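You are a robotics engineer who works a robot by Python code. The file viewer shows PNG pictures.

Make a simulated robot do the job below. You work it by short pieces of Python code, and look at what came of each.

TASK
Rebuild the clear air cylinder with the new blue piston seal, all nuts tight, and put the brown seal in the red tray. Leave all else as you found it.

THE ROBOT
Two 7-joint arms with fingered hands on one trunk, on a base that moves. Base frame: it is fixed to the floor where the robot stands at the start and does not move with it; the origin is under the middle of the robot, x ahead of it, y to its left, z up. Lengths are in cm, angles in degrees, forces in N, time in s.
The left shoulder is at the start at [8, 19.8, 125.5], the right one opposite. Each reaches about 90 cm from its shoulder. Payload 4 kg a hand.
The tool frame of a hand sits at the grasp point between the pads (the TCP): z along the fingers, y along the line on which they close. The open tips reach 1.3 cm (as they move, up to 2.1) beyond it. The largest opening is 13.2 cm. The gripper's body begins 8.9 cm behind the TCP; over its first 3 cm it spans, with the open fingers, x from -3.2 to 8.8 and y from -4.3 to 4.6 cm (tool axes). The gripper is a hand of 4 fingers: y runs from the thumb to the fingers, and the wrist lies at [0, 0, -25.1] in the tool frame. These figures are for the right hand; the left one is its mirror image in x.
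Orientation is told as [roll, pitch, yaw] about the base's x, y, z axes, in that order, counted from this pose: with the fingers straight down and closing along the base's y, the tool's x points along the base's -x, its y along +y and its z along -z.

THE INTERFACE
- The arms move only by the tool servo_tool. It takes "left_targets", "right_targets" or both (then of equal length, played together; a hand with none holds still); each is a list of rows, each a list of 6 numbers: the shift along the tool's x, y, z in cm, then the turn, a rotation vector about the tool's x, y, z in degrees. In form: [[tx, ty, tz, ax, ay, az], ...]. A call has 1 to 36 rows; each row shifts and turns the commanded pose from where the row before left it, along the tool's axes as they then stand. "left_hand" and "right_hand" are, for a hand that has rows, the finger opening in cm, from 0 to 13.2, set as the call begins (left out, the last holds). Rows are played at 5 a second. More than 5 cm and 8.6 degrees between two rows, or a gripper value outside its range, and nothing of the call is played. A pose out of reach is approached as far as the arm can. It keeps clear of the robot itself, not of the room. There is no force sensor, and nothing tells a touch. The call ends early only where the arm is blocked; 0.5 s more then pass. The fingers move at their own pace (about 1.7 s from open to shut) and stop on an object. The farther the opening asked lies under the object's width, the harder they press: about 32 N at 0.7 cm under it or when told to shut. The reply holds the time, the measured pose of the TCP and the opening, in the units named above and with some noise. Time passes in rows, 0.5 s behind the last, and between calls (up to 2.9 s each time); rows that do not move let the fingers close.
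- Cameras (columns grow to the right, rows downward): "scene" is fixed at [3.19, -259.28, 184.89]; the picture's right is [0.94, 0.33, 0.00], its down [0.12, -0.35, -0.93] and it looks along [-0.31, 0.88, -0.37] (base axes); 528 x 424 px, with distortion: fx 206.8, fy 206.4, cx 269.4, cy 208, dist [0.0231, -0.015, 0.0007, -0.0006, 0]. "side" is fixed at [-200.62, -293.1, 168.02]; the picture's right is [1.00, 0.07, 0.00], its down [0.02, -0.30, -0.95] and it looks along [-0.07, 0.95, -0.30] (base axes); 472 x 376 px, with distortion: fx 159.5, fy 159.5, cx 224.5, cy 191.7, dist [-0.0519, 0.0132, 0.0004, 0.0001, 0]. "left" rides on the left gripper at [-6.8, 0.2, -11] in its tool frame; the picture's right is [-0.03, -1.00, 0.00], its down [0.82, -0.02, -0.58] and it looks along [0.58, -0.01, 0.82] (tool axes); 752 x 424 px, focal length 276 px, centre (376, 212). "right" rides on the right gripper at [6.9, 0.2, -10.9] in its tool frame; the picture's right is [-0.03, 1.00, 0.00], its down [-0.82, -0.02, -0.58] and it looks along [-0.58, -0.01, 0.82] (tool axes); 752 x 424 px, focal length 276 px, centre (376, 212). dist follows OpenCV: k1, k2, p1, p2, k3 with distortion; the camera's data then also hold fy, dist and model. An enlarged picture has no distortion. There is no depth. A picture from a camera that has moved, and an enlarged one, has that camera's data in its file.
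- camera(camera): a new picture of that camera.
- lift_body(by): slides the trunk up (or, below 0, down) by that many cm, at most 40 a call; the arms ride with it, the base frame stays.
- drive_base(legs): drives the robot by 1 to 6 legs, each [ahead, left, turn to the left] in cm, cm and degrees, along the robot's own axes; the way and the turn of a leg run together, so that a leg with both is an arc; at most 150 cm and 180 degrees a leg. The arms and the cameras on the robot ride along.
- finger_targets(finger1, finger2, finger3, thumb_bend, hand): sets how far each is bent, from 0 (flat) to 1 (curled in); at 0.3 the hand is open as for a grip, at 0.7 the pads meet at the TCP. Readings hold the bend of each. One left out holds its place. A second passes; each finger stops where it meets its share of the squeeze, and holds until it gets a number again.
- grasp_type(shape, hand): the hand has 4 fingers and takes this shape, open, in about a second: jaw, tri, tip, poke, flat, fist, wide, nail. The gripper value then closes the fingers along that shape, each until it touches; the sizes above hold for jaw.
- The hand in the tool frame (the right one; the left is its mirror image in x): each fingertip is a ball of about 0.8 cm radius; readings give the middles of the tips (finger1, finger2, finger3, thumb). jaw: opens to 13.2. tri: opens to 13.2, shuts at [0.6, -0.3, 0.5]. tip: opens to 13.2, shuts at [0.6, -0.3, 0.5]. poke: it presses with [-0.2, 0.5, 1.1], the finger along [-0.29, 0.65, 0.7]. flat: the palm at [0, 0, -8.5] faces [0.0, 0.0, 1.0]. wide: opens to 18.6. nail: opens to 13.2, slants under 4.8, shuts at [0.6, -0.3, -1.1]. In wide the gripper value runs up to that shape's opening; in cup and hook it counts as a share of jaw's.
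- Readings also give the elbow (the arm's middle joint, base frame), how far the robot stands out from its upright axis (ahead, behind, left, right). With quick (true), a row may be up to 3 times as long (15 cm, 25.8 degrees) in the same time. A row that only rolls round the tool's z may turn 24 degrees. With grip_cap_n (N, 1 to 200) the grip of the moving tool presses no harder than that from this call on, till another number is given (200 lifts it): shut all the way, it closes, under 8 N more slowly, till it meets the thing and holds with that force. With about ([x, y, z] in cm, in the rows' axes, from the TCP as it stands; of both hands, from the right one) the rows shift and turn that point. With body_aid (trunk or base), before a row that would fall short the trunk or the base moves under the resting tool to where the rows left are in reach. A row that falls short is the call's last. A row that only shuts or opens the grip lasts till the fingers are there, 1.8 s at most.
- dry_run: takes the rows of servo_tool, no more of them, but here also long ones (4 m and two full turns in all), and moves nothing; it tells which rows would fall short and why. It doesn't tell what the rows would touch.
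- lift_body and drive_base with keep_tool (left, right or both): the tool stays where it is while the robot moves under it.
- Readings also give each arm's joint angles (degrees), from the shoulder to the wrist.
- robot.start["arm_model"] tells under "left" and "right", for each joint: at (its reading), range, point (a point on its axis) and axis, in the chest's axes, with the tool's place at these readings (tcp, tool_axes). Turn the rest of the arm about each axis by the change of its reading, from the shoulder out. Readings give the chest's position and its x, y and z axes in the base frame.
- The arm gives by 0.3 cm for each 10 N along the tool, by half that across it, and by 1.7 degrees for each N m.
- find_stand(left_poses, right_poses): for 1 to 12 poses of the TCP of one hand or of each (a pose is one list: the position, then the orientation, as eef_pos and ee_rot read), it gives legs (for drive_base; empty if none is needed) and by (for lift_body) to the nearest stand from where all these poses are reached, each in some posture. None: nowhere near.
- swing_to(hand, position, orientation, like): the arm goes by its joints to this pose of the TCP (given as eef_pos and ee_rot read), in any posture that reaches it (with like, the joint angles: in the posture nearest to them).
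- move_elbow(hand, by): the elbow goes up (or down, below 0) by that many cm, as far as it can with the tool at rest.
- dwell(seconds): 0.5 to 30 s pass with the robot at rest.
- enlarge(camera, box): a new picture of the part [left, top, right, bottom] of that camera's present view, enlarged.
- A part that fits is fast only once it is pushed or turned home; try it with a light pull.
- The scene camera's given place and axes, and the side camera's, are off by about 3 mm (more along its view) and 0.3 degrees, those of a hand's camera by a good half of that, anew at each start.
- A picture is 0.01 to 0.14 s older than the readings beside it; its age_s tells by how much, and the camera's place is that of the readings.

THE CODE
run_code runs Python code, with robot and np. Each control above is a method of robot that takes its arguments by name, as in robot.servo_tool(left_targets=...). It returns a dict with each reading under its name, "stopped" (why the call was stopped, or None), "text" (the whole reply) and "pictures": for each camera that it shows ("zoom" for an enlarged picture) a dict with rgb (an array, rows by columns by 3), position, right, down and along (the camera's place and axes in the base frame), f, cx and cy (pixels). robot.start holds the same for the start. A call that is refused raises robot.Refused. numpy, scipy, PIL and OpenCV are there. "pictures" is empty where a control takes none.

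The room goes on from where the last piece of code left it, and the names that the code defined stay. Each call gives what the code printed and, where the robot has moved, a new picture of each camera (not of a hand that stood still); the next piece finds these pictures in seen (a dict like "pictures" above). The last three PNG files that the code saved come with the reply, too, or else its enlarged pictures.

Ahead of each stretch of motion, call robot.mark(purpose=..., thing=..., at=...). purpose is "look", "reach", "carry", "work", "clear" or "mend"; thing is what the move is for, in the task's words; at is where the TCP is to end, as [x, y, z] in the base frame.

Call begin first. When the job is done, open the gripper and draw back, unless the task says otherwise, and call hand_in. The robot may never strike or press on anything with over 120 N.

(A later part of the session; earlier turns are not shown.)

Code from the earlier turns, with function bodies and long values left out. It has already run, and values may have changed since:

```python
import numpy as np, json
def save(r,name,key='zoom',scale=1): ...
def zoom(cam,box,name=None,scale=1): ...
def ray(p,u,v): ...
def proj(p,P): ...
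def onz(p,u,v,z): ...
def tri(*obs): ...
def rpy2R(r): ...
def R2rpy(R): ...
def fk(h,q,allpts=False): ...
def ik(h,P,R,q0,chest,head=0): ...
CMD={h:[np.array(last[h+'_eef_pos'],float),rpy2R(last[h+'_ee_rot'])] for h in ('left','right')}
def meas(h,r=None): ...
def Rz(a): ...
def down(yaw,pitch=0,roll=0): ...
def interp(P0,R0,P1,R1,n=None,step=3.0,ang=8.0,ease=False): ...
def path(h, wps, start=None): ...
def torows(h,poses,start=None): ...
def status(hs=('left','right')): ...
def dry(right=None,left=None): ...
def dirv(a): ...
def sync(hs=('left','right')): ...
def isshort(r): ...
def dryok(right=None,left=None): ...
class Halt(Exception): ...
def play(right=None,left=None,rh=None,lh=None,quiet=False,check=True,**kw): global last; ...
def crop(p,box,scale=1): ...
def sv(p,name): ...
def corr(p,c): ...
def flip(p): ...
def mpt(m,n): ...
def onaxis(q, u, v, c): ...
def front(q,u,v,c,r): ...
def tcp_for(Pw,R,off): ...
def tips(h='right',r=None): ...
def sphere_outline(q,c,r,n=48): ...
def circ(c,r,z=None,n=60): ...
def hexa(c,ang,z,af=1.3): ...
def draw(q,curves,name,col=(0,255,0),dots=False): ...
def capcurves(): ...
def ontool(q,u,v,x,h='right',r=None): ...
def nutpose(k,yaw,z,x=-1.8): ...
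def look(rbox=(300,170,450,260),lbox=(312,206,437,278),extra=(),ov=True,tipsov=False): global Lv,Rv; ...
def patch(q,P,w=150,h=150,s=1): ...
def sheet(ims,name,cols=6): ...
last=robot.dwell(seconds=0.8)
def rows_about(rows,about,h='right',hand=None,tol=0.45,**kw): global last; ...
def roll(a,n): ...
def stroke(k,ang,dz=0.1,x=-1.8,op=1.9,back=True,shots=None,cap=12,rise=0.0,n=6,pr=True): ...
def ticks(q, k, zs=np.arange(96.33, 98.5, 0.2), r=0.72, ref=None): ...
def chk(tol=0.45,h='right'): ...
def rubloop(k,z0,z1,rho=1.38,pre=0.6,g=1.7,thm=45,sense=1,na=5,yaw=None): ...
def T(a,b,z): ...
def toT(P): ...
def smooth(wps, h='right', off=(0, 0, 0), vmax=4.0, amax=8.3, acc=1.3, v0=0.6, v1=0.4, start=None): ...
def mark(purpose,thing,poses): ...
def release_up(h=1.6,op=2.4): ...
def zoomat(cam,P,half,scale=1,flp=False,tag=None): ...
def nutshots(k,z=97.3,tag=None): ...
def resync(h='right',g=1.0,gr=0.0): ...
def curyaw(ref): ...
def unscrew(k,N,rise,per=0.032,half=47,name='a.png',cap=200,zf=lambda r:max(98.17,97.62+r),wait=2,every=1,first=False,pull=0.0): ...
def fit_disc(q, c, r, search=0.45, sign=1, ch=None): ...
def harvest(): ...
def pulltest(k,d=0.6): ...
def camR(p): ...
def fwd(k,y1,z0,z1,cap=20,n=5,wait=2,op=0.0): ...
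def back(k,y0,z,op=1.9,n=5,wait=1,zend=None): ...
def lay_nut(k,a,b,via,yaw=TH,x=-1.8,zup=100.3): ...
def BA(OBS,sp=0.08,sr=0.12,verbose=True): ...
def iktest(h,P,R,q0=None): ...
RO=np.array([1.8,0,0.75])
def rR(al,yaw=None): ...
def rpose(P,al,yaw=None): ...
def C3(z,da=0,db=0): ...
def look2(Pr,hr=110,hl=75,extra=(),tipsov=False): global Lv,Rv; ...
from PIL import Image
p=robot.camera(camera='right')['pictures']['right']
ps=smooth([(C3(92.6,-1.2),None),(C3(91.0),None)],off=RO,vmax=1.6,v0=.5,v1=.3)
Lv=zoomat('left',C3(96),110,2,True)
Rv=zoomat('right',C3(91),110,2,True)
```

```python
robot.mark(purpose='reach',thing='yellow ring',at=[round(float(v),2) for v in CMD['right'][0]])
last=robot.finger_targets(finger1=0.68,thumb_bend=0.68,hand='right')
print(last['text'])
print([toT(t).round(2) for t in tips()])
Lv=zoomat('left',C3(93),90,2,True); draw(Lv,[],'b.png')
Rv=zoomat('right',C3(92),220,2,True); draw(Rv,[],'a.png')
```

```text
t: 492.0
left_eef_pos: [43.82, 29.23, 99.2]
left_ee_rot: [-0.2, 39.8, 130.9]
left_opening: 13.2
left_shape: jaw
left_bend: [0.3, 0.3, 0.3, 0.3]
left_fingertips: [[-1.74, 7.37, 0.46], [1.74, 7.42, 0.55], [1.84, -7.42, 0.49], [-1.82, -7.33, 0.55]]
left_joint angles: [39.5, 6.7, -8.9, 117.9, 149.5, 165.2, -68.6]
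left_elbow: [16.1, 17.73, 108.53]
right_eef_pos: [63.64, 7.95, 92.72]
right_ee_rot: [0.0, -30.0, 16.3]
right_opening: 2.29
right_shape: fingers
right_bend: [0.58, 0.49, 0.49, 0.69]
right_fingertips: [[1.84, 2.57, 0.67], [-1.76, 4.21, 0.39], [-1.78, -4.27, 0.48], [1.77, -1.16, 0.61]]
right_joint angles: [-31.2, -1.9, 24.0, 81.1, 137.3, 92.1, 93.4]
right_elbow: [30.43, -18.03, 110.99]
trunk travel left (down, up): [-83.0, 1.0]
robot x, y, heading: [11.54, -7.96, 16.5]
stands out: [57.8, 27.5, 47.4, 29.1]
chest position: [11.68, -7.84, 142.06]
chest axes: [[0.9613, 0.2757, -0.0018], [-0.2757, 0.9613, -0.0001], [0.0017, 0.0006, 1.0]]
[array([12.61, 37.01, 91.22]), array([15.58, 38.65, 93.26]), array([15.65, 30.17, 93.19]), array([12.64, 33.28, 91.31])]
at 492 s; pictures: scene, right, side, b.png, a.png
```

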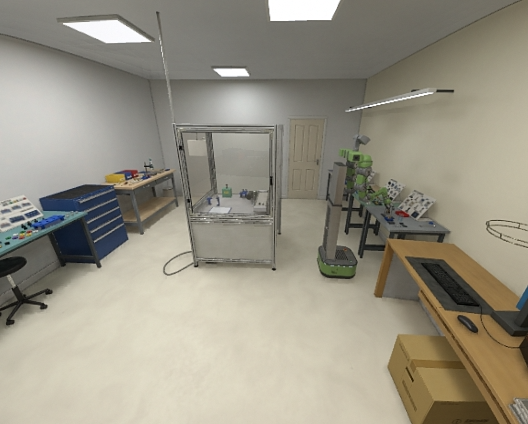

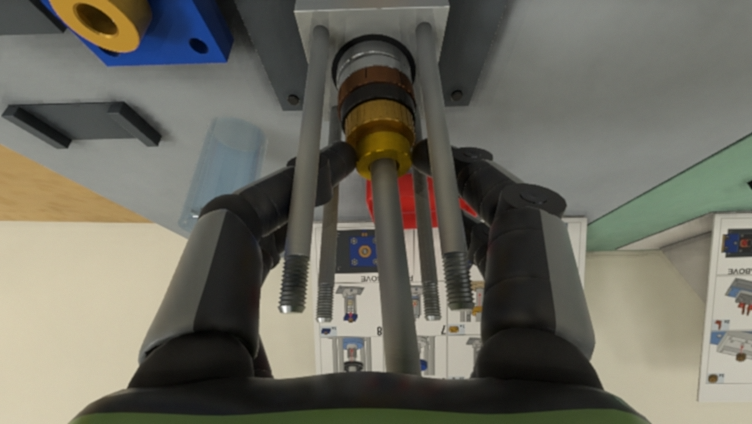

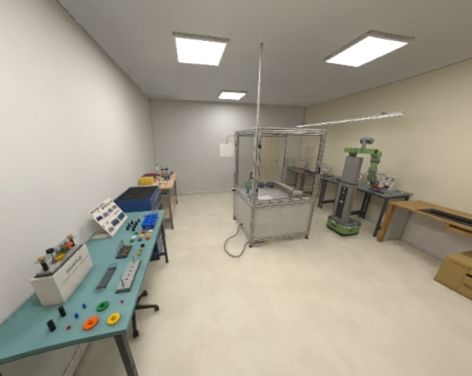

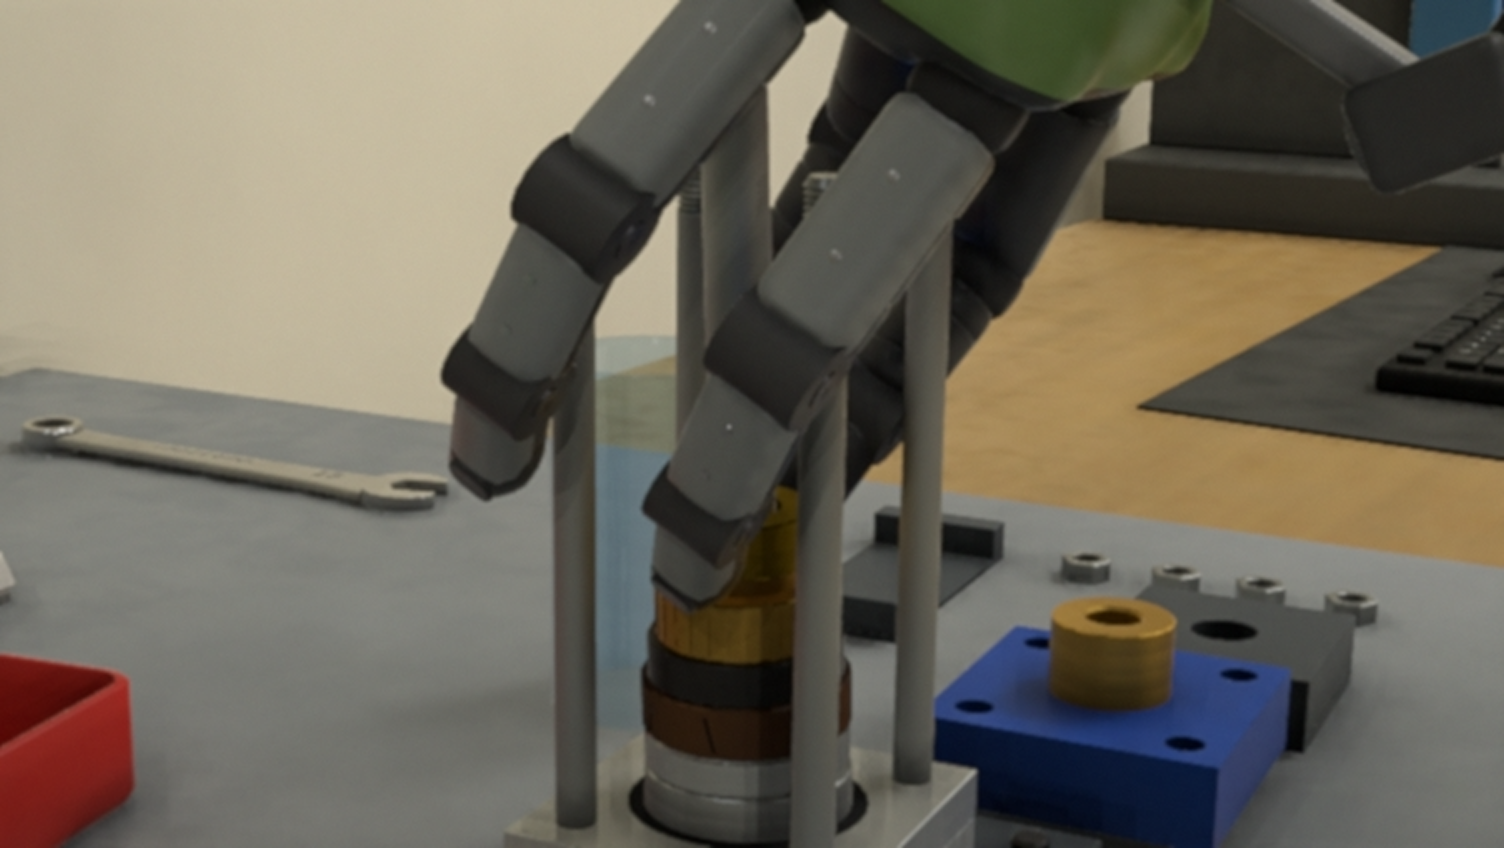

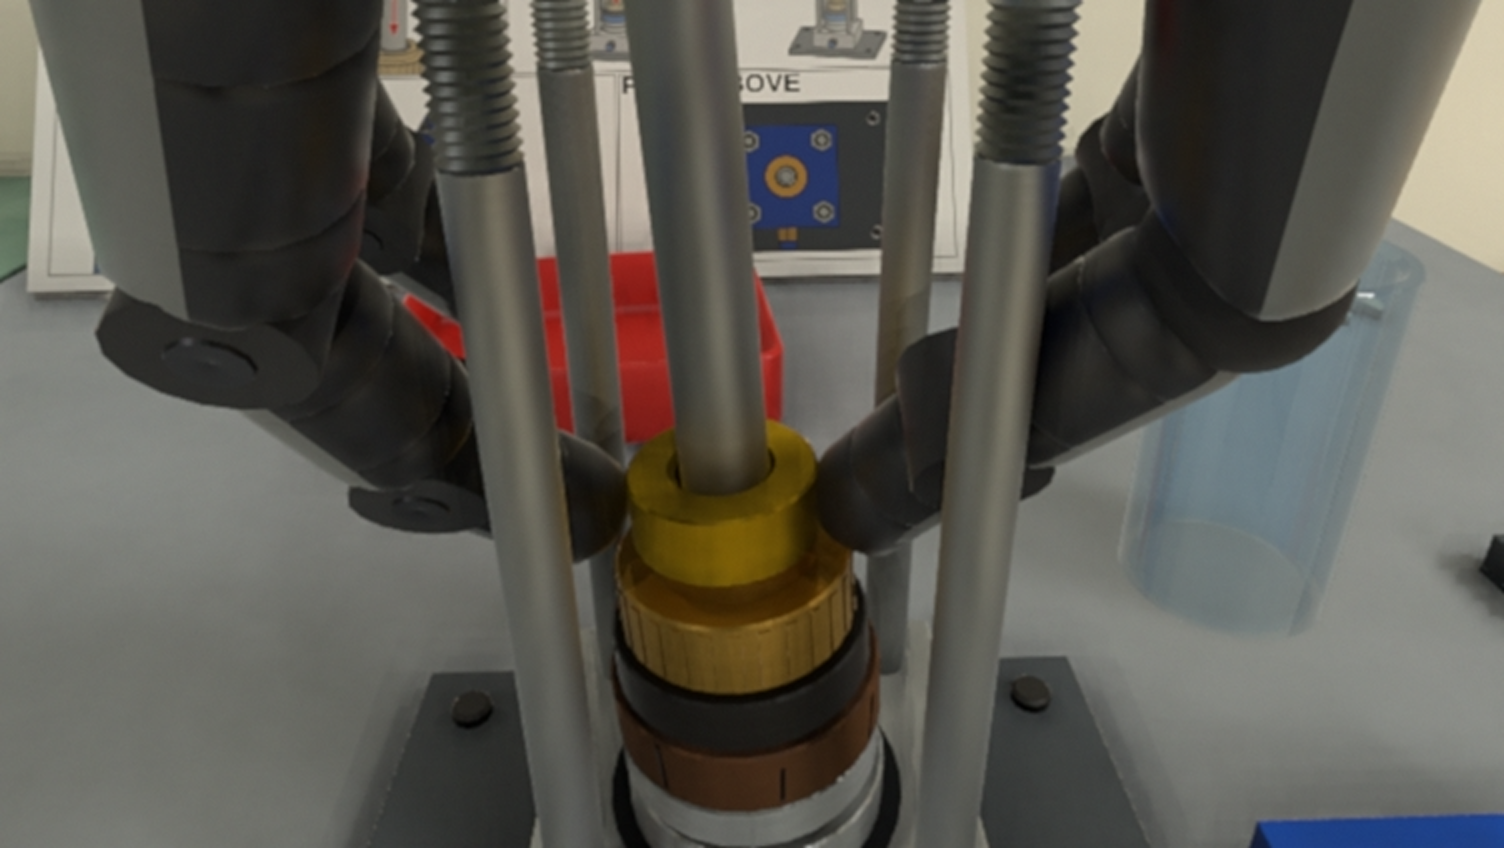

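```python
Lv=zoomat('left',C3(88),63,2,True); draw(Lv,[],'b.png')
Rv=zoomat('right',C3(88),80,2,True); draw(Rv,[],'a.png')
Rv2=zoomat('right',C3(96),220,2,True); draw(Rv2,[np.array([C3(86),C3(100.6)])],'c.png')
```

```text
at 492 s; pictures: b.png, a.png, c.png
```

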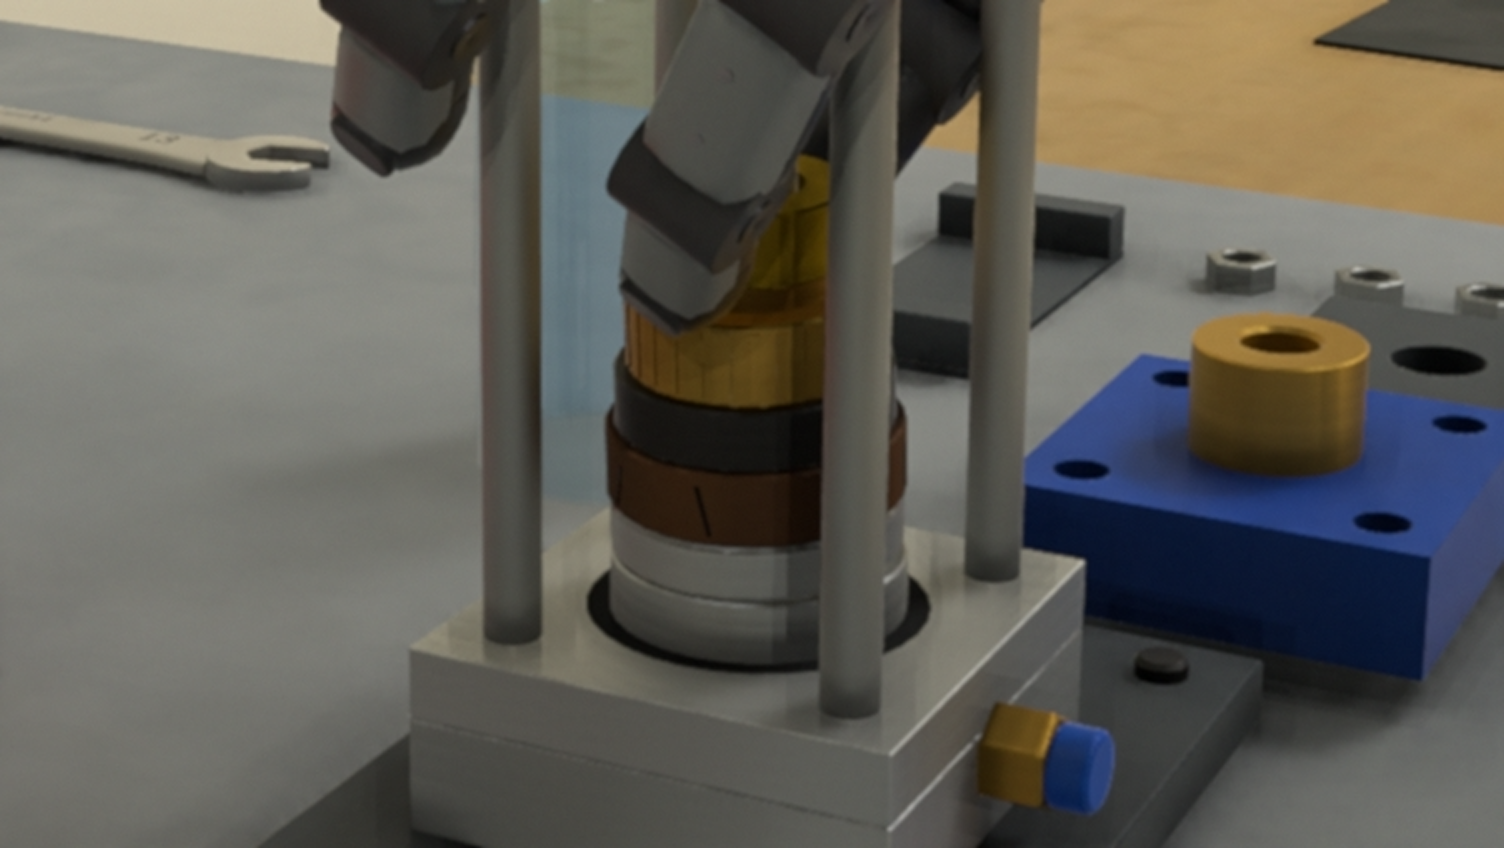

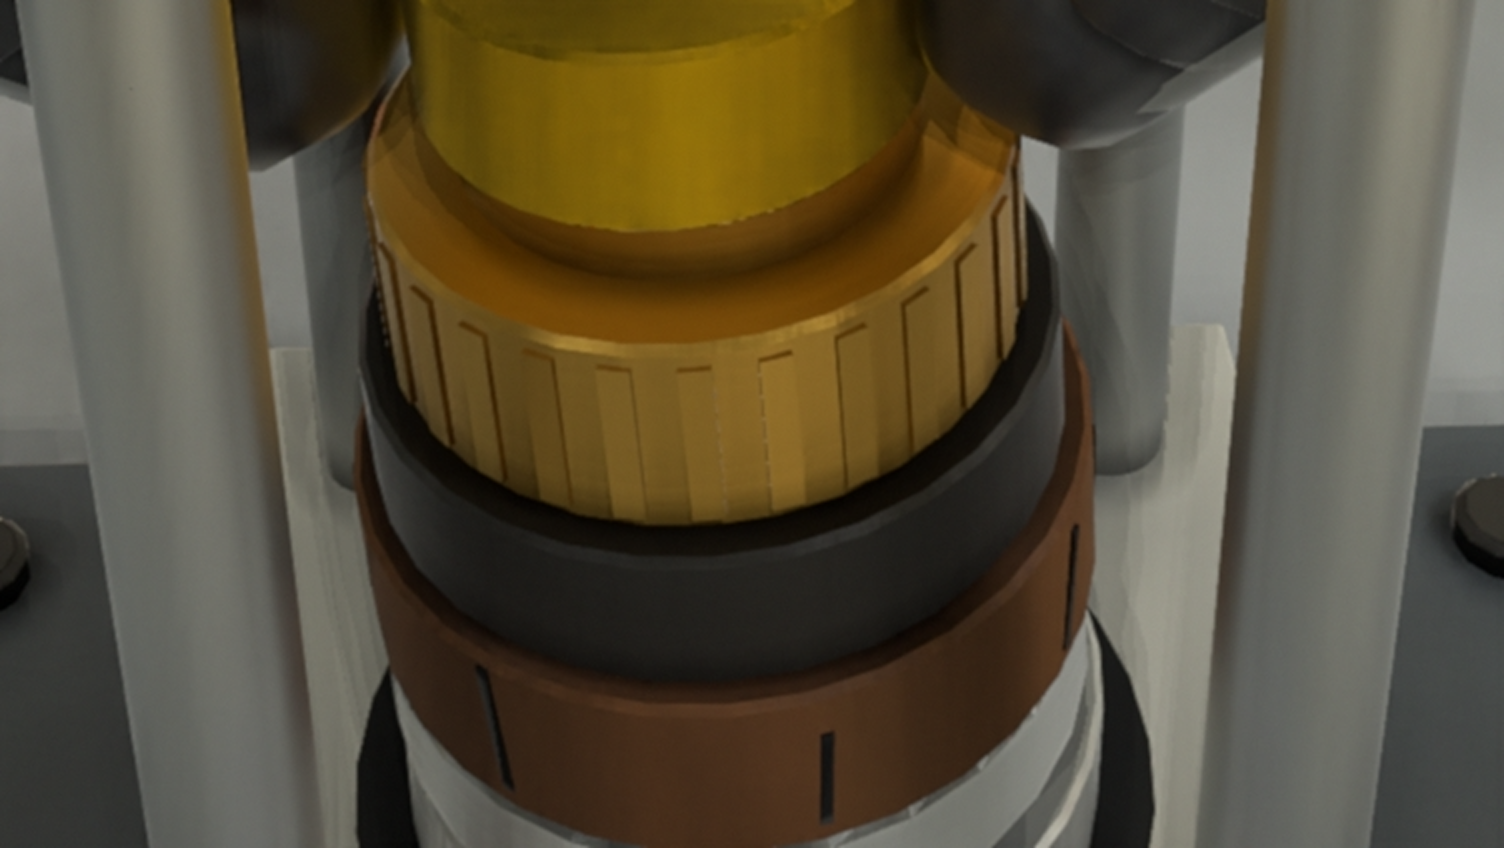

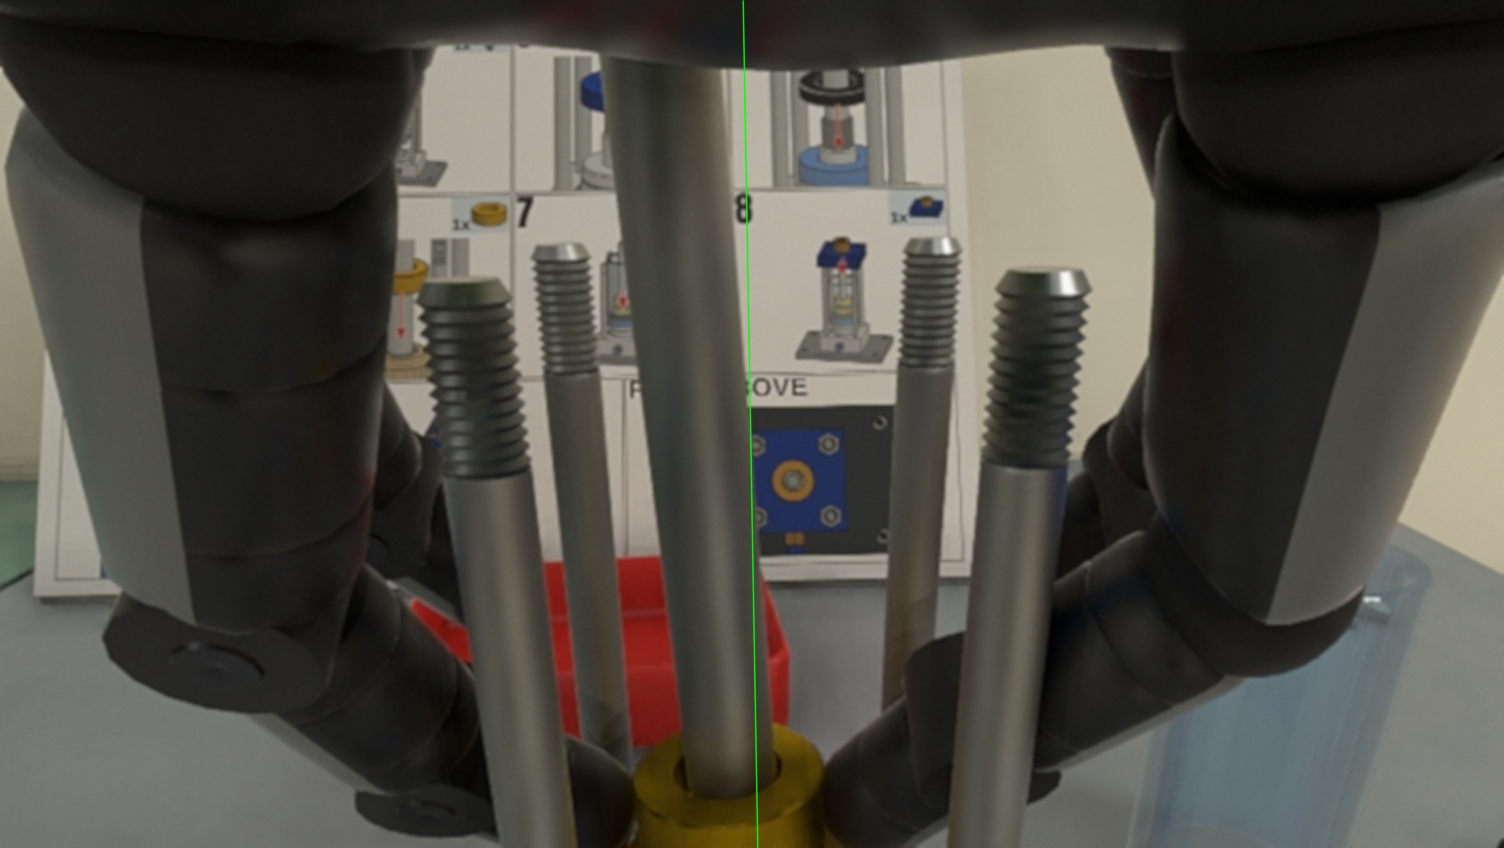

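```python
robot.mark(purpose='mend',thing='yellow ring',at=[round(float(v),2) for v in CMD['right'][0]])
last=robot.finger_targets(finger1=0.67,thumb_bend=0.632,hand='right')
def fst(h='right'):
    print('open',last[h+'_opening'],'bend',last[h+'_bend'],'tips',last[h+'_fingertips']); status([h])
fst()
print([toT(t).round(2) for t in tips()])
Rv2=zoomat('right',C3(93),260,2,True); draw(Rv2,[np.array([C3(86),C3(100.6)])],'c.png')
```

```text
open 2.35 bend [0.66, 0.49, 0.49, 0.62] tips [[1.78, 1.51, 0.44], [-1.76, 4.21, 0.39], [-1.78, -4.27, 0.48], [1.82, -2.44, 0.54]]
right t 493.3 pos [63.69  8.22 92.66] rot [0.0, -29.9, 16.1] open 2.35 err [0.09 0.03 0.11] [-0.03  0.1  -0.02] q [-31.4, -1.9, 24.0, 81.0, 137.3, 92.2, 93.7]
[array([12.67, 36.2 , 91.39]), array([15.72, 38.89, 93.2 ]), array([15.76, 30.41, 93.13]), array([12.67, 32.25, 91.28])]
at 493 s; pictures: scene, side, c.png
```

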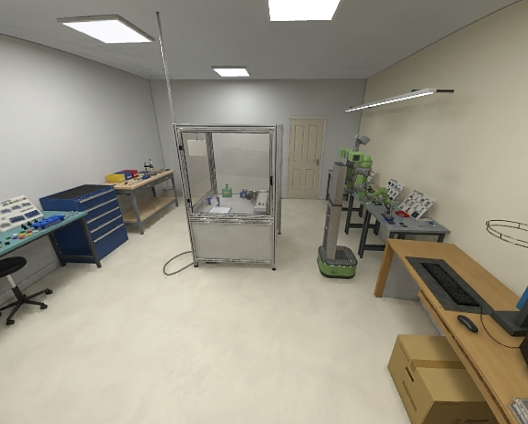

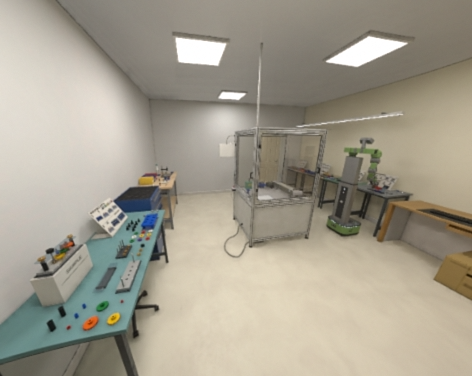

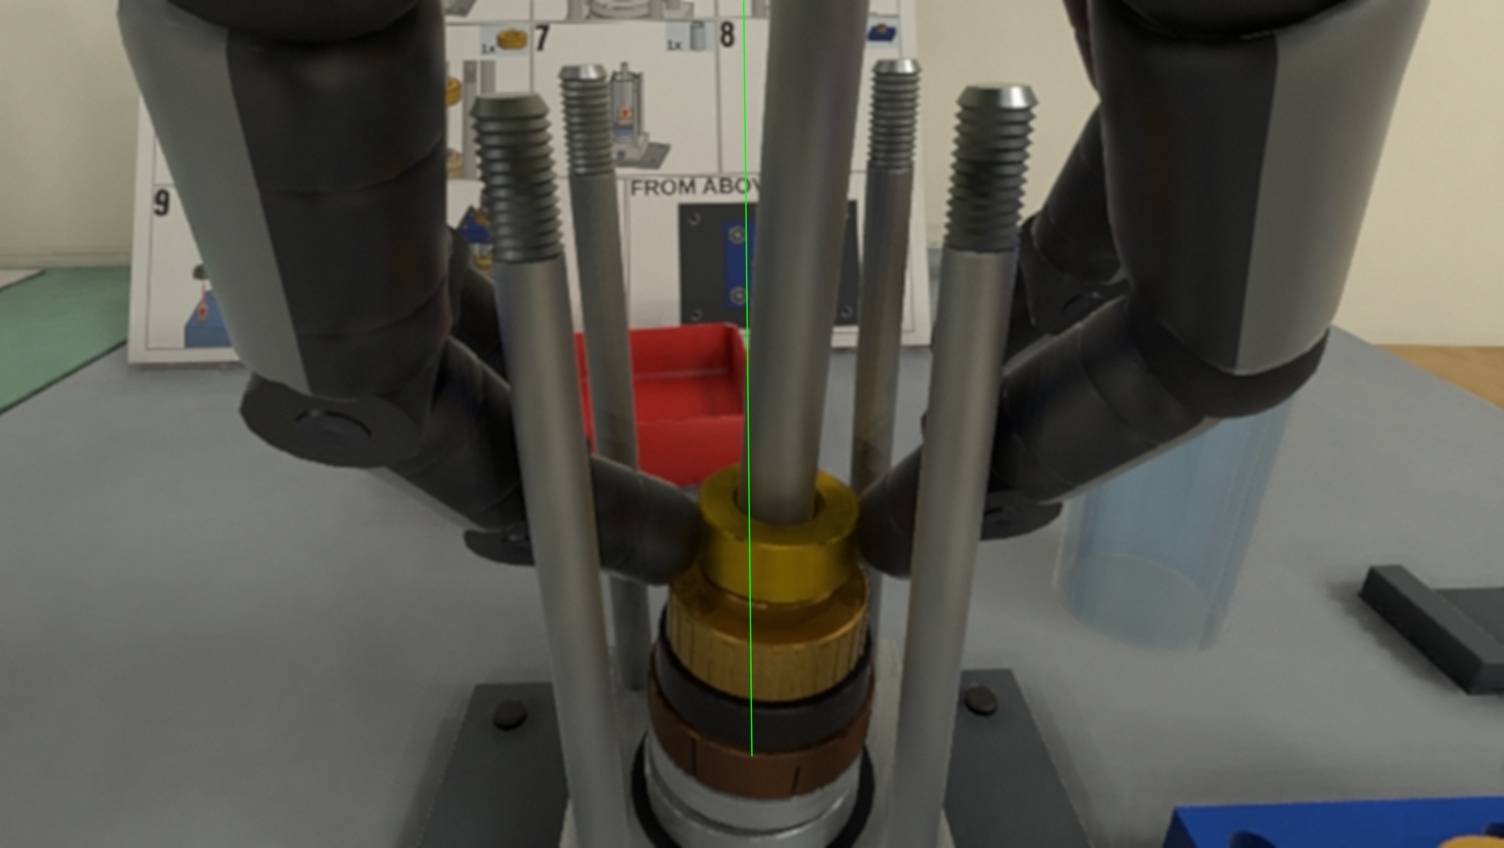

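```python
last=robot.finger_targets(finger1=0.648,thumb_bend=0.652,hand='right')
fst()
print([toT(t).round(2) for t in tips()])
Rv2=zoomat('right',C3(93),260,2,True); draw(Rv2,[np.array([C3(86),C3(100.6)])],'c.png')
```

```text
open 2.14 bend [0.6, 0.49, 0.49, 0.66] tips [[1.76, 2.51, 0.54], [-1.76, 4.21, 0.39], [-1.78, -4.27, 0.48], [1.75, -1.15, 0.37]]
right t 494.3 pos [63.82  8.01 92.6 ] rot [0.1, -29.9, 16.4] open 2.14 err [ 0.22 -0.18  0.05] [0.06 0.12 0.33] q [-31.2, -2.0, 23.9, 81.0, 137.4, 91.9, 93.5]
[array([12.79, 36.96, 91.26]), array([15.76, 38.66, 93.15]), array([15.85, 30.18, 93.06]), array([12.72, 33.3 , 91.41])]
at 494 s; pictures: scene, side, c.png
```

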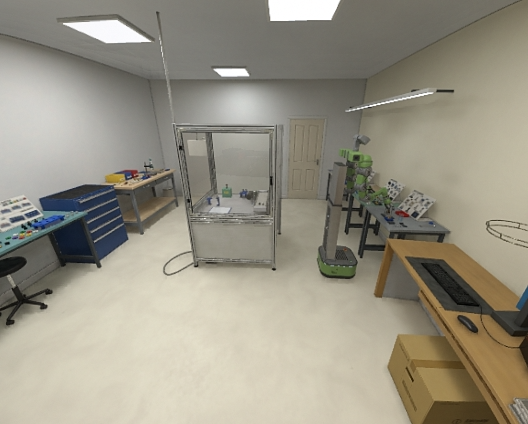

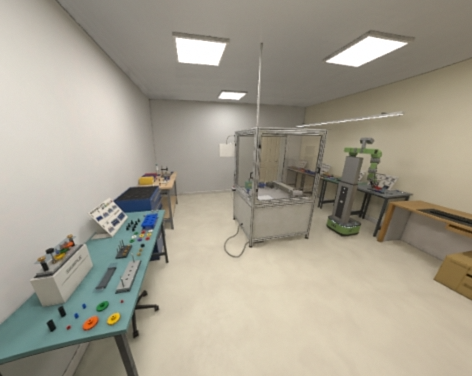

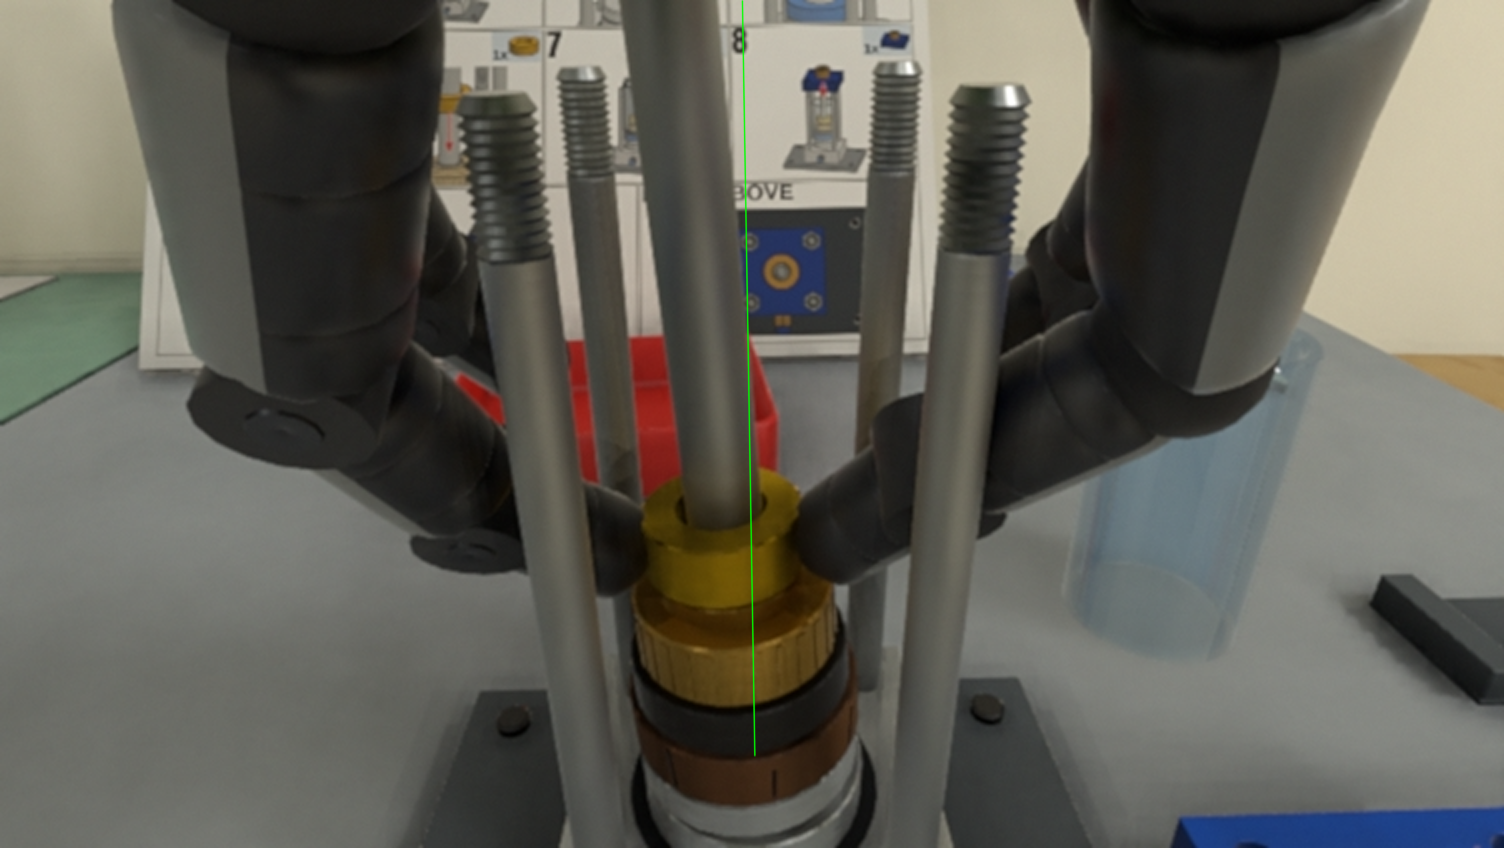

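```python
last=robot.finger_targets(finger1=0.655,thumb_bend=0.640,hand='right')
fst()
print([toT(t).round(2) for t in tips()])
Rv2=zoomat('right',C3(93),260,2,True); draw(Rv2,[np.array([C3(86),C3(100.6)])],'c.png')
```

```text
open 2.15 bend [0.61, 0.49, 0.49, 0.65] tips [[1.82, 2.11, 0.69], [-1.76, 4.21, 0.39], [-1.78, -4.27, 0.48], [1.85, -1.47, 0.46]]
right t 495.6 pos [63.61  8.05 92.66] rot [0.1, -29.8, 16.2] open 2.15 err [ 0.01 -0.14  0.11] [0.03 0.22 0.13] q [-31.3, -1.9, 24.0, 81.1, 137.3, 92.2, 93.5]
[array([12.63, 36.66, 91.16]), array([15.59, 38.76, 93.2 ]), array([15.64, 30.28, 93.12]), array([12.49, 33.08, 91.34])]
at 496 s; pictures: scene, side, c.png
```

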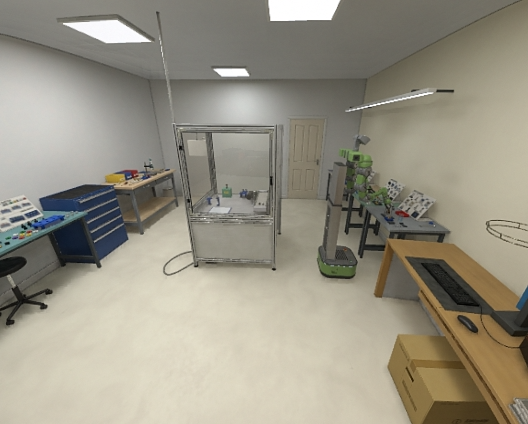

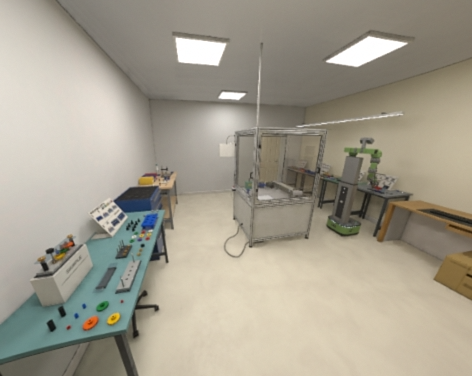

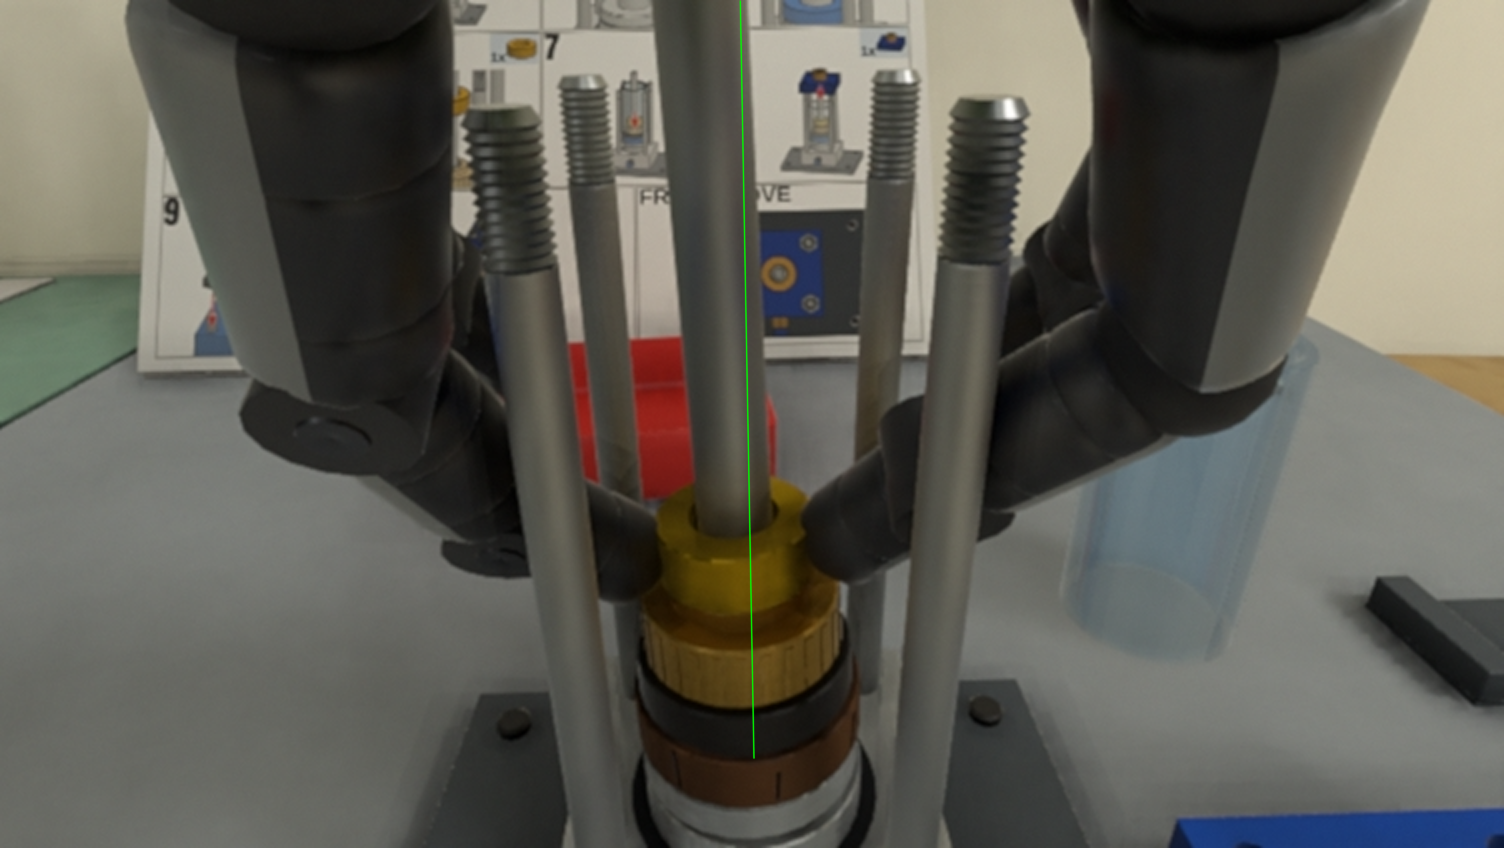

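```python
ps=smooth([(C3(91.05,0,-0.3),None),(C3(92.3,0,-0.3),None)],off=RO,vmax=0.4,v0=.3,v1=.3)
mark('work','yellow ring',ps)
play(right=ps)
fst()
print([toT(t).round(2) for t in tips()])
Rv2=zoomat('right',C3(92),220,2,True); draw(Rv2,[np.array([C3(86),C3(100.6)])],'c.png')
Lv=zoomat('left',C3(89),70,2,True); draw(Lv,[],'b.png')
```

```text
right t 497.2 pos [63.69  7.92 93.9 ] rot [0.1, -29.9, 16.2] open 2.14 err [0.   0.02 0.05] [0.06 0.12 0.13] q [-31.0, -2.6, 25.5, 82.4, 136.5, 94.7, 91.7]
open 2.14 bend [0.59, 0.49, 0.49, 0.65] tips [[1.82, 2.5, 1.01], [-1.76, 4.21, 0.39], [-1.78, -4.27, 0.48], [1.83, -1.16, 0.15]]
right t 497.2 pos [63.69  7.92 93.9 ] rot [0.1, -29.9, 16.2] open 2.14 err [0.   0.02 0.05] [0.06 0.12 0.13] q [-31.0, -2.6, 25.5, 82.4, 136.5, 94.7, 91.7]
[array([12.83, 36.9 , 92.12]), array([15.63, 38.61, 94.45]), array([15.68, 30.13, 94.36]), array([12.39, 33.24, 92.86])]
at 497 s; pictures: scene, right, side, c.png, b.png
```

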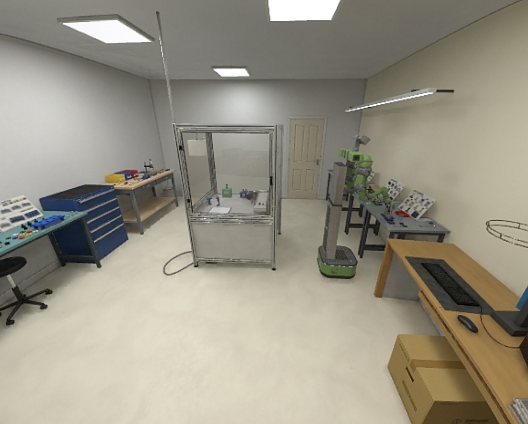

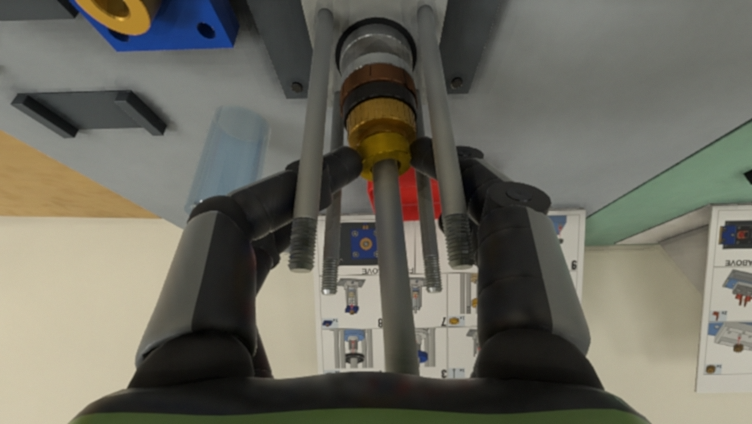

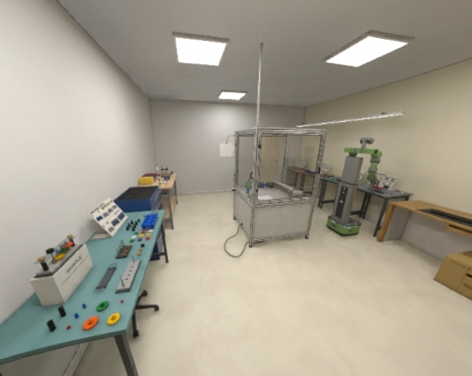

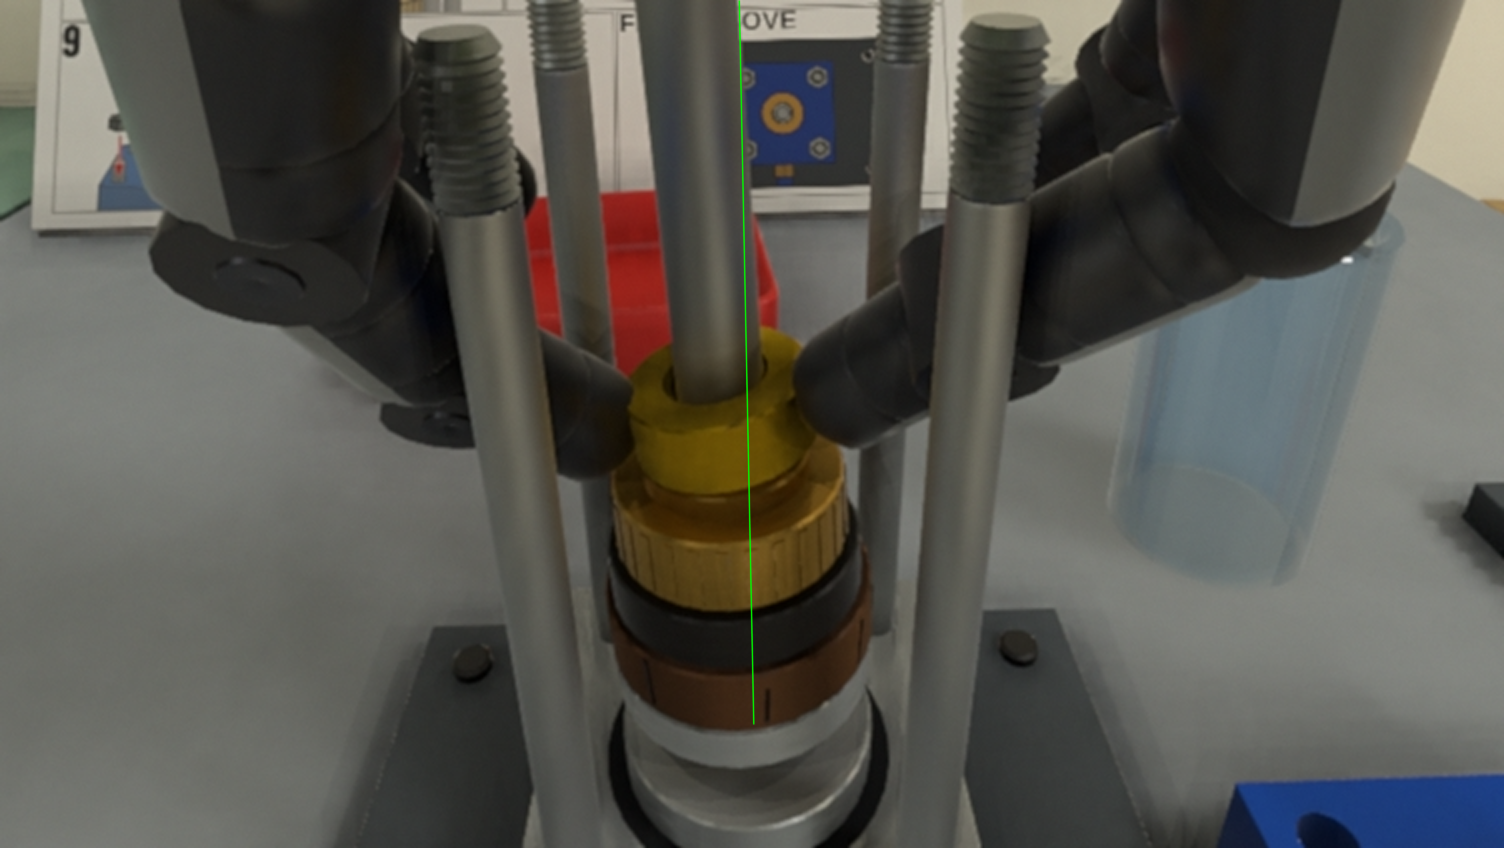

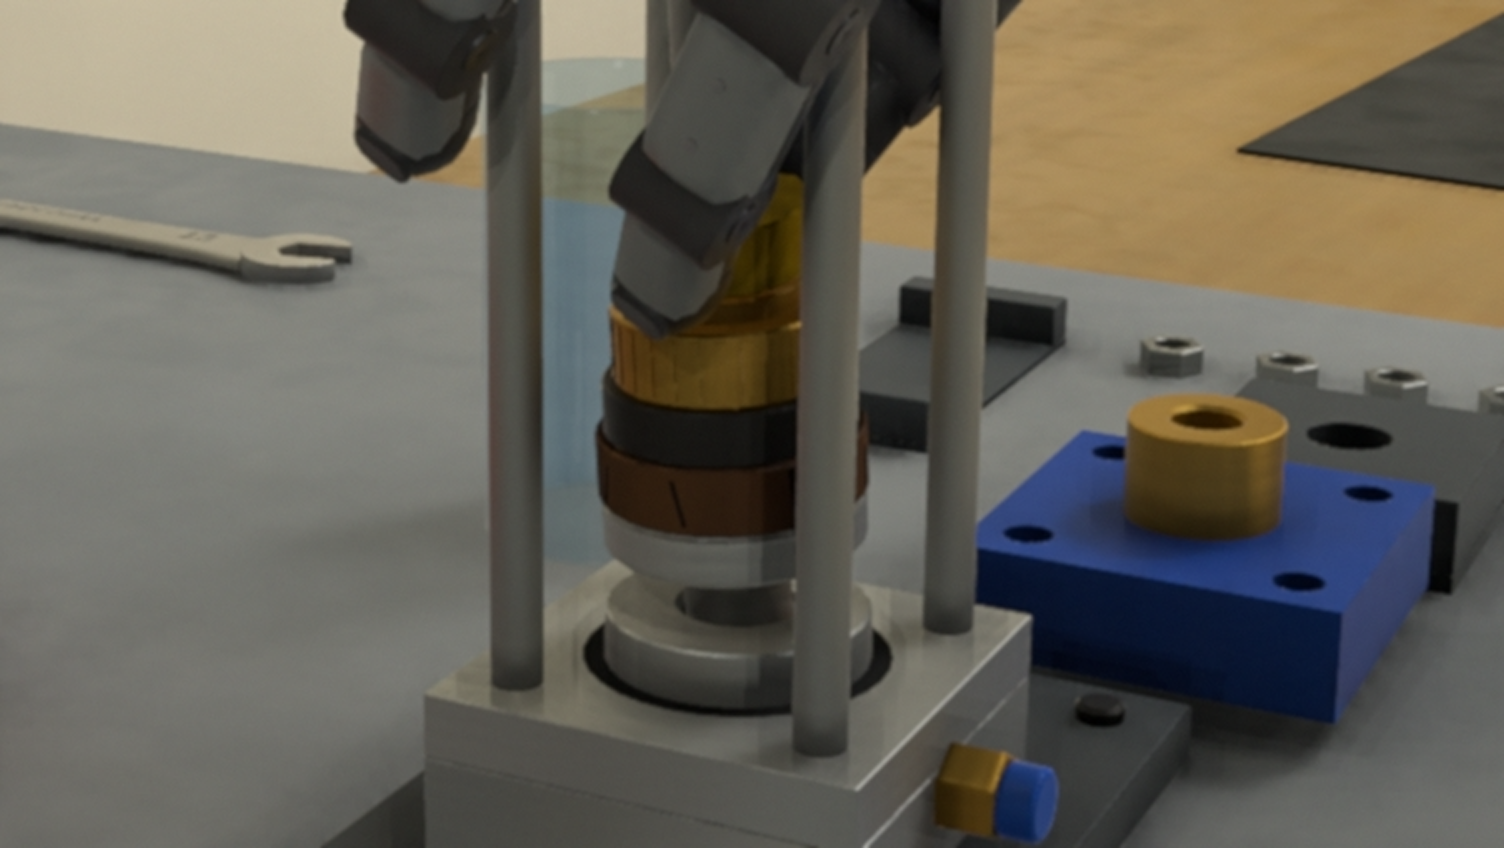

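```python
Lv=zoomat('left',C3(86.8),63,2,True)
u,v=proj(Lv,C3(86.6))[0]
Image.fromarray(Lv['rgb']).crop((int(u-220),int(v-150),int(u+220),int(v+150))).resize((1320,900),Image.LANCZOS).save('a.png')
Lv=zoomat('left',T(8.3,15.6,83.5),63,2,True); draw(Lv,[],'b.png')
zoom('scene',[396,176,420,200],'c.png',2)
```

```text
at 497 s; pictures: a.png, b.png, c.png
```

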